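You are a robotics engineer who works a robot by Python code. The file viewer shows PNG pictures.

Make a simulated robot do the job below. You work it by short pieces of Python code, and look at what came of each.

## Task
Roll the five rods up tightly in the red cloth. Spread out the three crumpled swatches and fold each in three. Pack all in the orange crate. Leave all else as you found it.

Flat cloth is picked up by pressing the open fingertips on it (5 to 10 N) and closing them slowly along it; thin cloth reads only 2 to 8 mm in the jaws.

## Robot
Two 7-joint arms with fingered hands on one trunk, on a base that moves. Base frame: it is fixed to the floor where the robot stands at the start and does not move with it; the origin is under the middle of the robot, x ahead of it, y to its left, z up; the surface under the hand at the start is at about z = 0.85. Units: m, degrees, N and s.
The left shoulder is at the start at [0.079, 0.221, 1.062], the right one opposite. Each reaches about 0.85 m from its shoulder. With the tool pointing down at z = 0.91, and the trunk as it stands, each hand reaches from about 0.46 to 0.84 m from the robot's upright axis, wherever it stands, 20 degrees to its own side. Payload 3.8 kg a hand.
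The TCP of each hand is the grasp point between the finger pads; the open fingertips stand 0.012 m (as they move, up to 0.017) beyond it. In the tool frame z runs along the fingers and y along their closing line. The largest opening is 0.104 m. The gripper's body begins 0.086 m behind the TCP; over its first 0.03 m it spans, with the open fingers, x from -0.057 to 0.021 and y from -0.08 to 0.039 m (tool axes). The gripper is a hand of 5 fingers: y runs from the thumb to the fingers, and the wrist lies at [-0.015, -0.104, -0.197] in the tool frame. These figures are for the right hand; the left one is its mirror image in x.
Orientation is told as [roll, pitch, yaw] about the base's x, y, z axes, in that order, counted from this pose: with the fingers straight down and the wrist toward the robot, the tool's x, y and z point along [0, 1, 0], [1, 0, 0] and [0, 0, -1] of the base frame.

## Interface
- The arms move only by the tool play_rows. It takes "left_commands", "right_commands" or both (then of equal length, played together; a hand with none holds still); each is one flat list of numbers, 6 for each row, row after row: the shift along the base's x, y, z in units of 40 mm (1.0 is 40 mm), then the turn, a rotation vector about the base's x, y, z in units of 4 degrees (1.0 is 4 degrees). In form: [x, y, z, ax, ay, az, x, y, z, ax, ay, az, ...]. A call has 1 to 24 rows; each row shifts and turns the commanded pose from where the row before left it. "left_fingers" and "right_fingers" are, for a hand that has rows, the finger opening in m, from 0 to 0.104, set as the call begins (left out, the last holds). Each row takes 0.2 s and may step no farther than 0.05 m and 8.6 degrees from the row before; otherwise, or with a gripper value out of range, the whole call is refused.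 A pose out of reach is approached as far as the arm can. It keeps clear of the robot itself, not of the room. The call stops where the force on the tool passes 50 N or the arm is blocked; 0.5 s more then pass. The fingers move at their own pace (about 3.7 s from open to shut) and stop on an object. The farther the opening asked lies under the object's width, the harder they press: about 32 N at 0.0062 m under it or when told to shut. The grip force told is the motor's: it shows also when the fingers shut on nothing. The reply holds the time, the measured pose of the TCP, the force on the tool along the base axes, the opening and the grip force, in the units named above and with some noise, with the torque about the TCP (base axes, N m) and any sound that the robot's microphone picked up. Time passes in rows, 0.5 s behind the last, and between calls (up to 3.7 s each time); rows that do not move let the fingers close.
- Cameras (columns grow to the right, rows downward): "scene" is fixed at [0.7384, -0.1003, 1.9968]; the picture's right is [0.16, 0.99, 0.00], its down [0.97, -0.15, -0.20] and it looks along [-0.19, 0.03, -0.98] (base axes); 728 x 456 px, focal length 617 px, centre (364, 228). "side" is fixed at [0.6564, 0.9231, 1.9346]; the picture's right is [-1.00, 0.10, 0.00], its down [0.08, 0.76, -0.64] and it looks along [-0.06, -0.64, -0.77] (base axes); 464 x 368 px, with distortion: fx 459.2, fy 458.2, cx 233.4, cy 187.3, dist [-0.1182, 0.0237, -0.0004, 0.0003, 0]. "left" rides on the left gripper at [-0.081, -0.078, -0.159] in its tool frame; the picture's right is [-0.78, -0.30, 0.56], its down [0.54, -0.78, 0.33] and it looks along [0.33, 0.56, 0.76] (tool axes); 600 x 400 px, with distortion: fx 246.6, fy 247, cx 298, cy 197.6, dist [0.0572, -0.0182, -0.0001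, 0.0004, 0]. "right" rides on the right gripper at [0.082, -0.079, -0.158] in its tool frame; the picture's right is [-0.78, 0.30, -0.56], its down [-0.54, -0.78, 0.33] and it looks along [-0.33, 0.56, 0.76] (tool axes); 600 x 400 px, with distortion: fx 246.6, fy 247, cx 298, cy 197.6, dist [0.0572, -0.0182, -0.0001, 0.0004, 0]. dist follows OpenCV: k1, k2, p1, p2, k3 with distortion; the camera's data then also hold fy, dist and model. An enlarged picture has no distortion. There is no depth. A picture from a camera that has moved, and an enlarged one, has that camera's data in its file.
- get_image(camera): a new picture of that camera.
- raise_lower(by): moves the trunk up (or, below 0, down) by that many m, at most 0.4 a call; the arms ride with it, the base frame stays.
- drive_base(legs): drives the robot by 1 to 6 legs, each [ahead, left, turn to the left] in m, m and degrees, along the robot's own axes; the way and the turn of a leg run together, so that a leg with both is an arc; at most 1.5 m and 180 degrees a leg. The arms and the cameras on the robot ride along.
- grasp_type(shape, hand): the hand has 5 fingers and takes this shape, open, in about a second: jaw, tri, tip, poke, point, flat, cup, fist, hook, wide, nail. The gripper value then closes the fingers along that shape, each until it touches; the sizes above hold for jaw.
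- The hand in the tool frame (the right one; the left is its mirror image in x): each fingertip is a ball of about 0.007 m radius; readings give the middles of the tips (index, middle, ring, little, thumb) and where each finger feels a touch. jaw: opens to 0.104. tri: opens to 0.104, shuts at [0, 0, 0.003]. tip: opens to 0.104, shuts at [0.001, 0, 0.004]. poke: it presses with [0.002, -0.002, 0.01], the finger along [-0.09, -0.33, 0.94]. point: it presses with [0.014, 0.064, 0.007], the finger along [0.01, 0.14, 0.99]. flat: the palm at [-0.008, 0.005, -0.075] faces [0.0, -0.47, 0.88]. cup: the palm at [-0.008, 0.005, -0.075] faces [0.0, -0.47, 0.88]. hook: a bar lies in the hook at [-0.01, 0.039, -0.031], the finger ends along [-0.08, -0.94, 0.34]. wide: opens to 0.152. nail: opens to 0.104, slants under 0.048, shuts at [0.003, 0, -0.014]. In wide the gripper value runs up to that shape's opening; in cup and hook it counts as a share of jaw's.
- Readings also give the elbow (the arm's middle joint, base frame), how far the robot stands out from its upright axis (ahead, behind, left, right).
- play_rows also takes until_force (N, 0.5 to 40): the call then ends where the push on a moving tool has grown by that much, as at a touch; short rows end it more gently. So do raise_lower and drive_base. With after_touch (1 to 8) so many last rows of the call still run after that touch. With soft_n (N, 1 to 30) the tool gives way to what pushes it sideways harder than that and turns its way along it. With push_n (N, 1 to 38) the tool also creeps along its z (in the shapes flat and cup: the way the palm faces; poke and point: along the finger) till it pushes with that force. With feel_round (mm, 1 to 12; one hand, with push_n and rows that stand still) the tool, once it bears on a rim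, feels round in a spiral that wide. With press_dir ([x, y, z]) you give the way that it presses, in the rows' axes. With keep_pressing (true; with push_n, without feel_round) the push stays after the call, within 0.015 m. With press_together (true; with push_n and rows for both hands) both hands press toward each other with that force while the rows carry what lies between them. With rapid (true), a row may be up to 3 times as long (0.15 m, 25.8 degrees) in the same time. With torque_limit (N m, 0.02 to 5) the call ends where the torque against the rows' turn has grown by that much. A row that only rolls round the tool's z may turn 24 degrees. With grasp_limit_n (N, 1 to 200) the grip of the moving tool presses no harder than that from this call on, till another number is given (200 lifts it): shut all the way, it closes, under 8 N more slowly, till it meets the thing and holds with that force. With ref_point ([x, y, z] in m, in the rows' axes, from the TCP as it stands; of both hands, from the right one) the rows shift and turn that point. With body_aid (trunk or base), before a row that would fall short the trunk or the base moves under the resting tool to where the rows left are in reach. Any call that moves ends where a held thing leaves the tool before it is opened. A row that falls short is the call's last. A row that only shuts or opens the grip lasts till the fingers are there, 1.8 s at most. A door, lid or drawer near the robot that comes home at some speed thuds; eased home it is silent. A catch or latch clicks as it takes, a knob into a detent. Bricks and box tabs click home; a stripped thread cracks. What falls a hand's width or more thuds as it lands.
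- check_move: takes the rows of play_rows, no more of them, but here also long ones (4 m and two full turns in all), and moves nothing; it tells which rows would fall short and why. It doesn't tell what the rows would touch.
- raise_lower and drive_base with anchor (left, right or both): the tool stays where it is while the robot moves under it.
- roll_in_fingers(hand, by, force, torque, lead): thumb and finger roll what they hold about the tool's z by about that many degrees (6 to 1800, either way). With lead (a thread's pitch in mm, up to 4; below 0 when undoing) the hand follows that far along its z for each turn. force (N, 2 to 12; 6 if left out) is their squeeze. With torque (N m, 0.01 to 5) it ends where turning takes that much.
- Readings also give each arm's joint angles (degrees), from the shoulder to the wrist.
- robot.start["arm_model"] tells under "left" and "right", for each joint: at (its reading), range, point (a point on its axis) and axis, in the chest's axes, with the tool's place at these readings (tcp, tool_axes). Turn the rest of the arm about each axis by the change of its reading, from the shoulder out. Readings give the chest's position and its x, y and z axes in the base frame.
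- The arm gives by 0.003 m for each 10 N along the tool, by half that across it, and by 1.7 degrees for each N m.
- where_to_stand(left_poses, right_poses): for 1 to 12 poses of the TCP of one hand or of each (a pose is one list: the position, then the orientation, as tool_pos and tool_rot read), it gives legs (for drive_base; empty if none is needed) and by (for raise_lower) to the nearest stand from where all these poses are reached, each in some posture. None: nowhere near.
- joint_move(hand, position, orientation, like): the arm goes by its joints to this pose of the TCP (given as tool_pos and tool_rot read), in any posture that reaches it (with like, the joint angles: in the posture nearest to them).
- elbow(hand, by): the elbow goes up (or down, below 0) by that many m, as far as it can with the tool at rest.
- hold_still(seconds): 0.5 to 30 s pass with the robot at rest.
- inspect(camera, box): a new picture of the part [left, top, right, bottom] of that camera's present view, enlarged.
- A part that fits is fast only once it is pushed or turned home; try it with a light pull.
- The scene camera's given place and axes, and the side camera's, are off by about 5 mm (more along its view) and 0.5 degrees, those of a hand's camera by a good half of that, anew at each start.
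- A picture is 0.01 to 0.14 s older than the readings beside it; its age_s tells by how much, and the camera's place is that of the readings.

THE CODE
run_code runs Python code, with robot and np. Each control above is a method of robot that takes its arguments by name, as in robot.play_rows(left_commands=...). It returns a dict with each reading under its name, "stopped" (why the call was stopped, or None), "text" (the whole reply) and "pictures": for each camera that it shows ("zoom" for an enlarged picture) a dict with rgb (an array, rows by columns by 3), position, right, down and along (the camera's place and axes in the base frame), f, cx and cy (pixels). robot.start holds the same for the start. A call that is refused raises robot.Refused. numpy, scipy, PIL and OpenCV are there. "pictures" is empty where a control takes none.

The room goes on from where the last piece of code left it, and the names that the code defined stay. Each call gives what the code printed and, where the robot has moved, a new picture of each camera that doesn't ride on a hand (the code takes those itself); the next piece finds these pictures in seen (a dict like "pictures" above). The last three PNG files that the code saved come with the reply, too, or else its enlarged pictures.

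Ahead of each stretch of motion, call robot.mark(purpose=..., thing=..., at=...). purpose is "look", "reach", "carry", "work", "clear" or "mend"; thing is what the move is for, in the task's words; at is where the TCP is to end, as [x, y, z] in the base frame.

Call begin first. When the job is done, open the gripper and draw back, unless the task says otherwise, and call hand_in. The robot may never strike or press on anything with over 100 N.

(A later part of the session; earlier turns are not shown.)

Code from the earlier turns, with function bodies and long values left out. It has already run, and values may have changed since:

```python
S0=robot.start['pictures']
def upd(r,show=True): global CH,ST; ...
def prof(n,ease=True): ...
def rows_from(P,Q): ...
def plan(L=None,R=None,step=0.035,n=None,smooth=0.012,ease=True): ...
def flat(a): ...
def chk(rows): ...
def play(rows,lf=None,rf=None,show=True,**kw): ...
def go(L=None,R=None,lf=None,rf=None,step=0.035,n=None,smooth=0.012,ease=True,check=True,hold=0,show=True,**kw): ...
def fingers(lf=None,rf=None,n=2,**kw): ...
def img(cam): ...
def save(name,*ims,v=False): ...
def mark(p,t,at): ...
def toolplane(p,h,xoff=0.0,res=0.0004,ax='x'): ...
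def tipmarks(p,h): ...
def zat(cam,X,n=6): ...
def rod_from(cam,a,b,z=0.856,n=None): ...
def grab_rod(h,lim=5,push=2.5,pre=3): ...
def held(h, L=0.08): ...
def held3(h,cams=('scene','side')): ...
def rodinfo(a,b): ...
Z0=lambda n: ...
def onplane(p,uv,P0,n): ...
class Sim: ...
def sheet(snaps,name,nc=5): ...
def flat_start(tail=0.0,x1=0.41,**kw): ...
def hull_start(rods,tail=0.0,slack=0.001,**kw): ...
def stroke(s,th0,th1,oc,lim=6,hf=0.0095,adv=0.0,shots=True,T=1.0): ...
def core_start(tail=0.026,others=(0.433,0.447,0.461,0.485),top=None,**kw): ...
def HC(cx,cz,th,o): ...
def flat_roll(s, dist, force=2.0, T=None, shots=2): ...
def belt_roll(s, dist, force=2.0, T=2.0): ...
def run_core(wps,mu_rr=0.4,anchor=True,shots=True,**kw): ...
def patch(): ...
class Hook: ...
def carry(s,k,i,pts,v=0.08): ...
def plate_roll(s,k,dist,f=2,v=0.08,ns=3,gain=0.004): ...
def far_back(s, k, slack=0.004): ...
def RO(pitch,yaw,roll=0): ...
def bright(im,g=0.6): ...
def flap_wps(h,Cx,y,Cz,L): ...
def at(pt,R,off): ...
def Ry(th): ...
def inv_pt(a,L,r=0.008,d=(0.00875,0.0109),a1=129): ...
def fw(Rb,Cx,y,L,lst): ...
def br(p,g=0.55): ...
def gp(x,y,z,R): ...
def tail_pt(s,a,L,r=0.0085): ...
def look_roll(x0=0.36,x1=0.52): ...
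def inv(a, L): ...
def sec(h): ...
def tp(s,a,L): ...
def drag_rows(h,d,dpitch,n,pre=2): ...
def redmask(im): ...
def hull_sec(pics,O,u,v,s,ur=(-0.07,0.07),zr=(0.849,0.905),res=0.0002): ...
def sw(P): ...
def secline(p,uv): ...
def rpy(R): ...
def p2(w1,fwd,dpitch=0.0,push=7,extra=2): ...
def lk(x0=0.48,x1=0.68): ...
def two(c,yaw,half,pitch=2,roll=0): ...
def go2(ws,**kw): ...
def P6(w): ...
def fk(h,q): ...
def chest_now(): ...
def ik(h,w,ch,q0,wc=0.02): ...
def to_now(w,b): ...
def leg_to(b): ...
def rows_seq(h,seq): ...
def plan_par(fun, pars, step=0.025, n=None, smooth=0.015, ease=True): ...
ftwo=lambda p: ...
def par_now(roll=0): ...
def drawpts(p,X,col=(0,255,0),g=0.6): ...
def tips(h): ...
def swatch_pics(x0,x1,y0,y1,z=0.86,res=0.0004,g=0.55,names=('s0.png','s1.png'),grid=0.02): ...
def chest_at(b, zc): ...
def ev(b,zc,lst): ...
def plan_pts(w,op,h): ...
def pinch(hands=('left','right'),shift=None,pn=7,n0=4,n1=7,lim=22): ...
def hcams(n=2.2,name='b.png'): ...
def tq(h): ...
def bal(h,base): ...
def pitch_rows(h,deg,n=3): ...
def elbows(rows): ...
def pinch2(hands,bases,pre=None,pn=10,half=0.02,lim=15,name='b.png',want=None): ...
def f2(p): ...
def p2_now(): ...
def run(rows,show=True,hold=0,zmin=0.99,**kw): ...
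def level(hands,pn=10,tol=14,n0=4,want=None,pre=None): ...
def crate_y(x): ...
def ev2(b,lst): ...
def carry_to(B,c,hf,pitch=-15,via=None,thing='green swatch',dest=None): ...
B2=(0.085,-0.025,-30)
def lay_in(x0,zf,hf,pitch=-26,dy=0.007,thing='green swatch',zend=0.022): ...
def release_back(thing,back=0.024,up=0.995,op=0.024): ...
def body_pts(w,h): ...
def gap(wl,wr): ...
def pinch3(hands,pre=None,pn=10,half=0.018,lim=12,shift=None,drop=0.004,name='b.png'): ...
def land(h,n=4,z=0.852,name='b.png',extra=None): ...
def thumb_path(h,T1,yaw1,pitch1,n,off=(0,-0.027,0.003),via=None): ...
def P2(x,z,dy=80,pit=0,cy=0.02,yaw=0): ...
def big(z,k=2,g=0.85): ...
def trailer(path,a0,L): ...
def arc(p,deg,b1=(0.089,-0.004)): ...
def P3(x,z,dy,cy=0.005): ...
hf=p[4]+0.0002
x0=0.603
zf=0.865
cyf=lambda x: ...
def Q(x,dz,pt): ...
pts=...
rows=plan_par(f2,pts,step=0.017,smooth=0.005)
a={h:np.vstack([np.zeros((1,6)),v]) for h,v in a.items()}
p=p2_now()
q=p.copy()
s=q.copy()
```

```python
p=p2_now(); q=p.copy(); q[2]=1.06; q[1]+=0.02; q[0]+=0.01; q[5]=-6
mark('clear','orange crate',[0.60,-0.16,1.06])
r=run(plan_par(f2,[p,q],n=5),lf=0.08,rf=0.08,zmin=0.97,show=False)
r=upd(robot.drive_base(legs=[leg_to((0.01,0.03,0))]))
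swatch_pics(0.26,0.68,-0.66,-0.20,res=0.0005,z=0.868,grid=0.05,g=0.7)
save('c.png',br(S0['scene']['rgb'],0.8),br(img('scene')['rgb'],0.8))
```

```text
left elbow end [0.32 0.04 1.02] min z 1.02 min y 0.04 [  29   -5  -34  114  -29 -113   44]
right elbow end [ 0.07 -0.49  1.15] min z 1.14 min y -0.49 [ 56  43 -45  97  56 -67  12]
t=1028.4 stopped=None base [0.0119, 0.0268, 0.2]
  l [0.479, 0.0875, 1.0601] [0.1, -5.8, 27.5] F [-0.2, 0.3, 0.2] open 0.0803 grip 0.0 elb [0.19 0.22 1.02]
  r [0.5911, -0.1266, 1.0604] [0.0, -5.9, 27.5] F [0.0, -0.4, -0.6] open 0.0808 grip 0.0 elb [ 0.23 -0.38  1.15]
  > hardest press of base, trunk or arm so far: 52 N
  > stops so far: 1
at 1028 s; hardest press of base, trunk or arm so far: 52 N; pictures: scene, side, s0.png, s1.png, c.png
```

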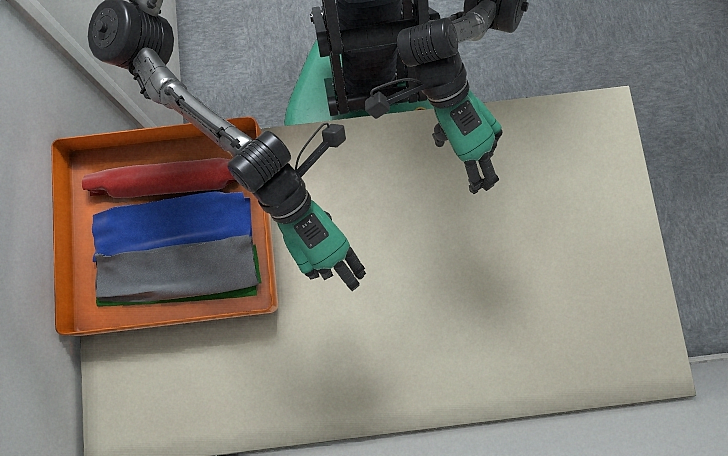

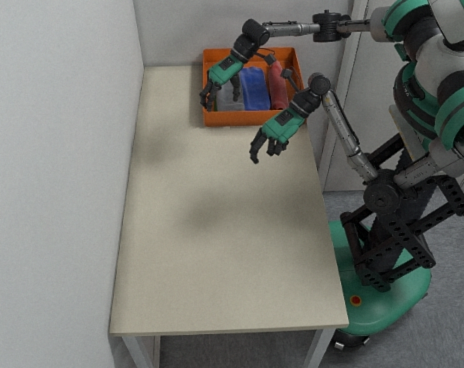

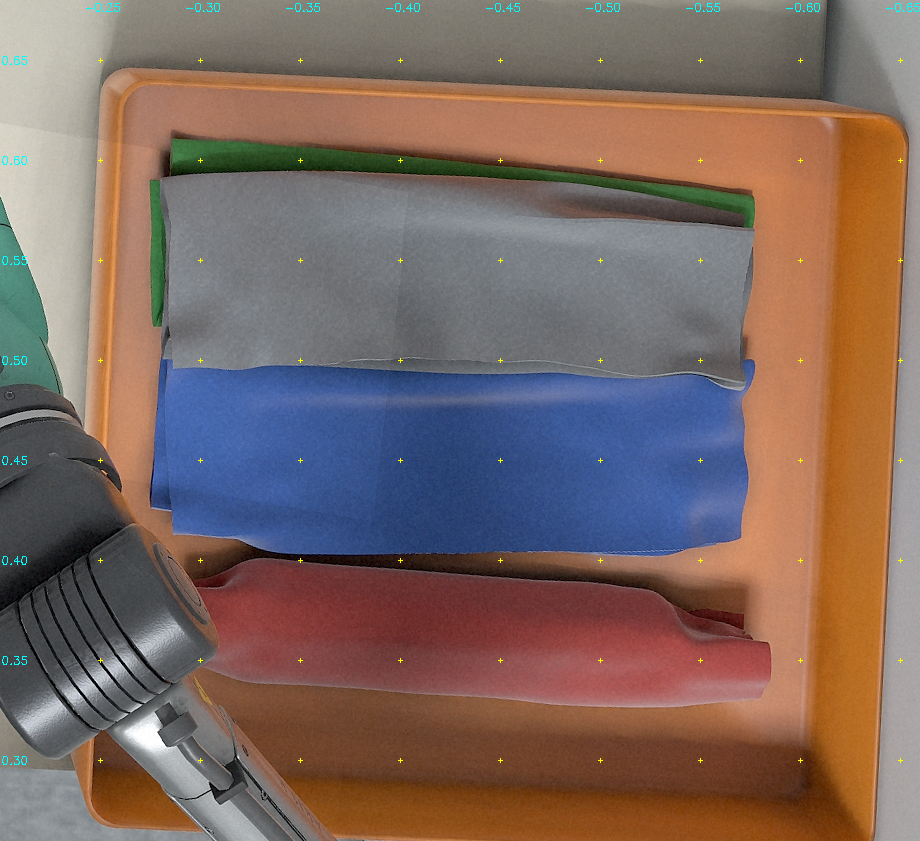

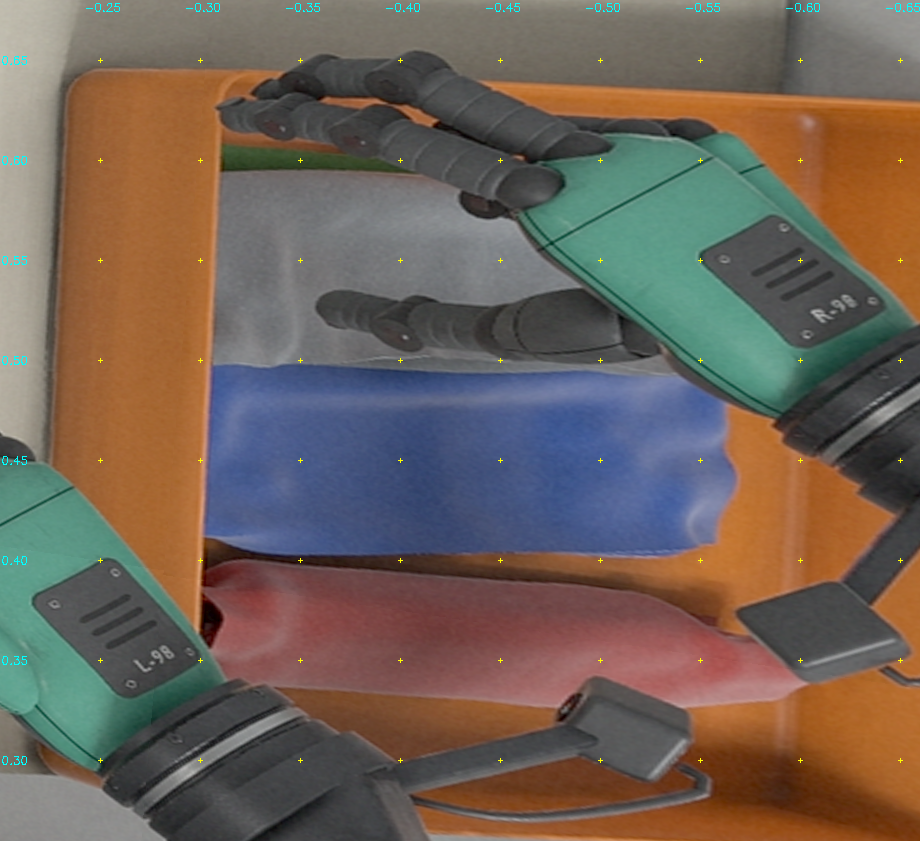

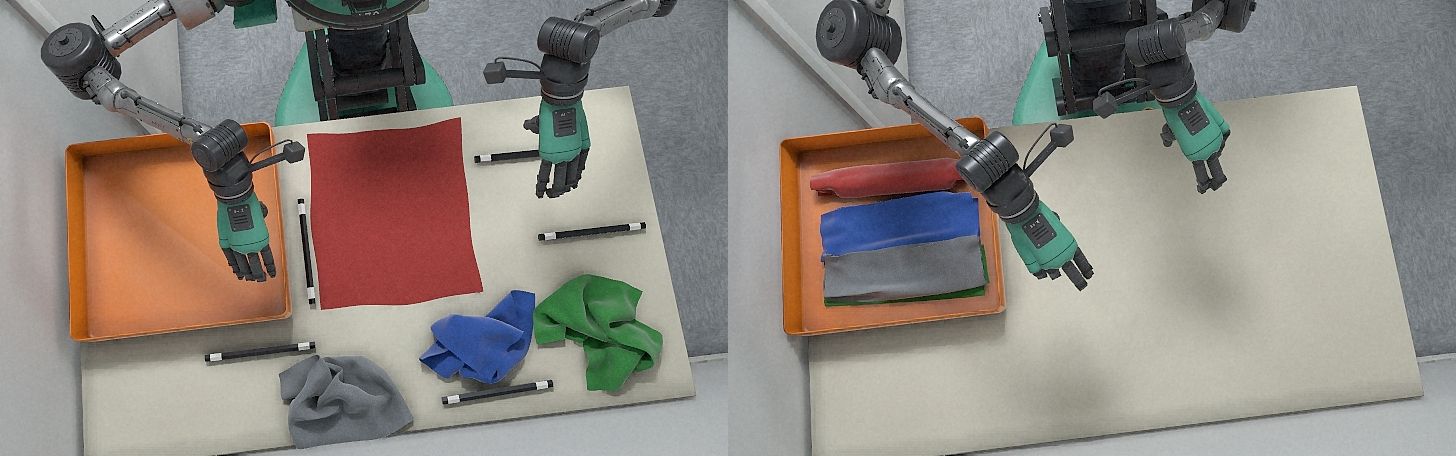

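Request:
hand_in()

```text
Handed in.
```

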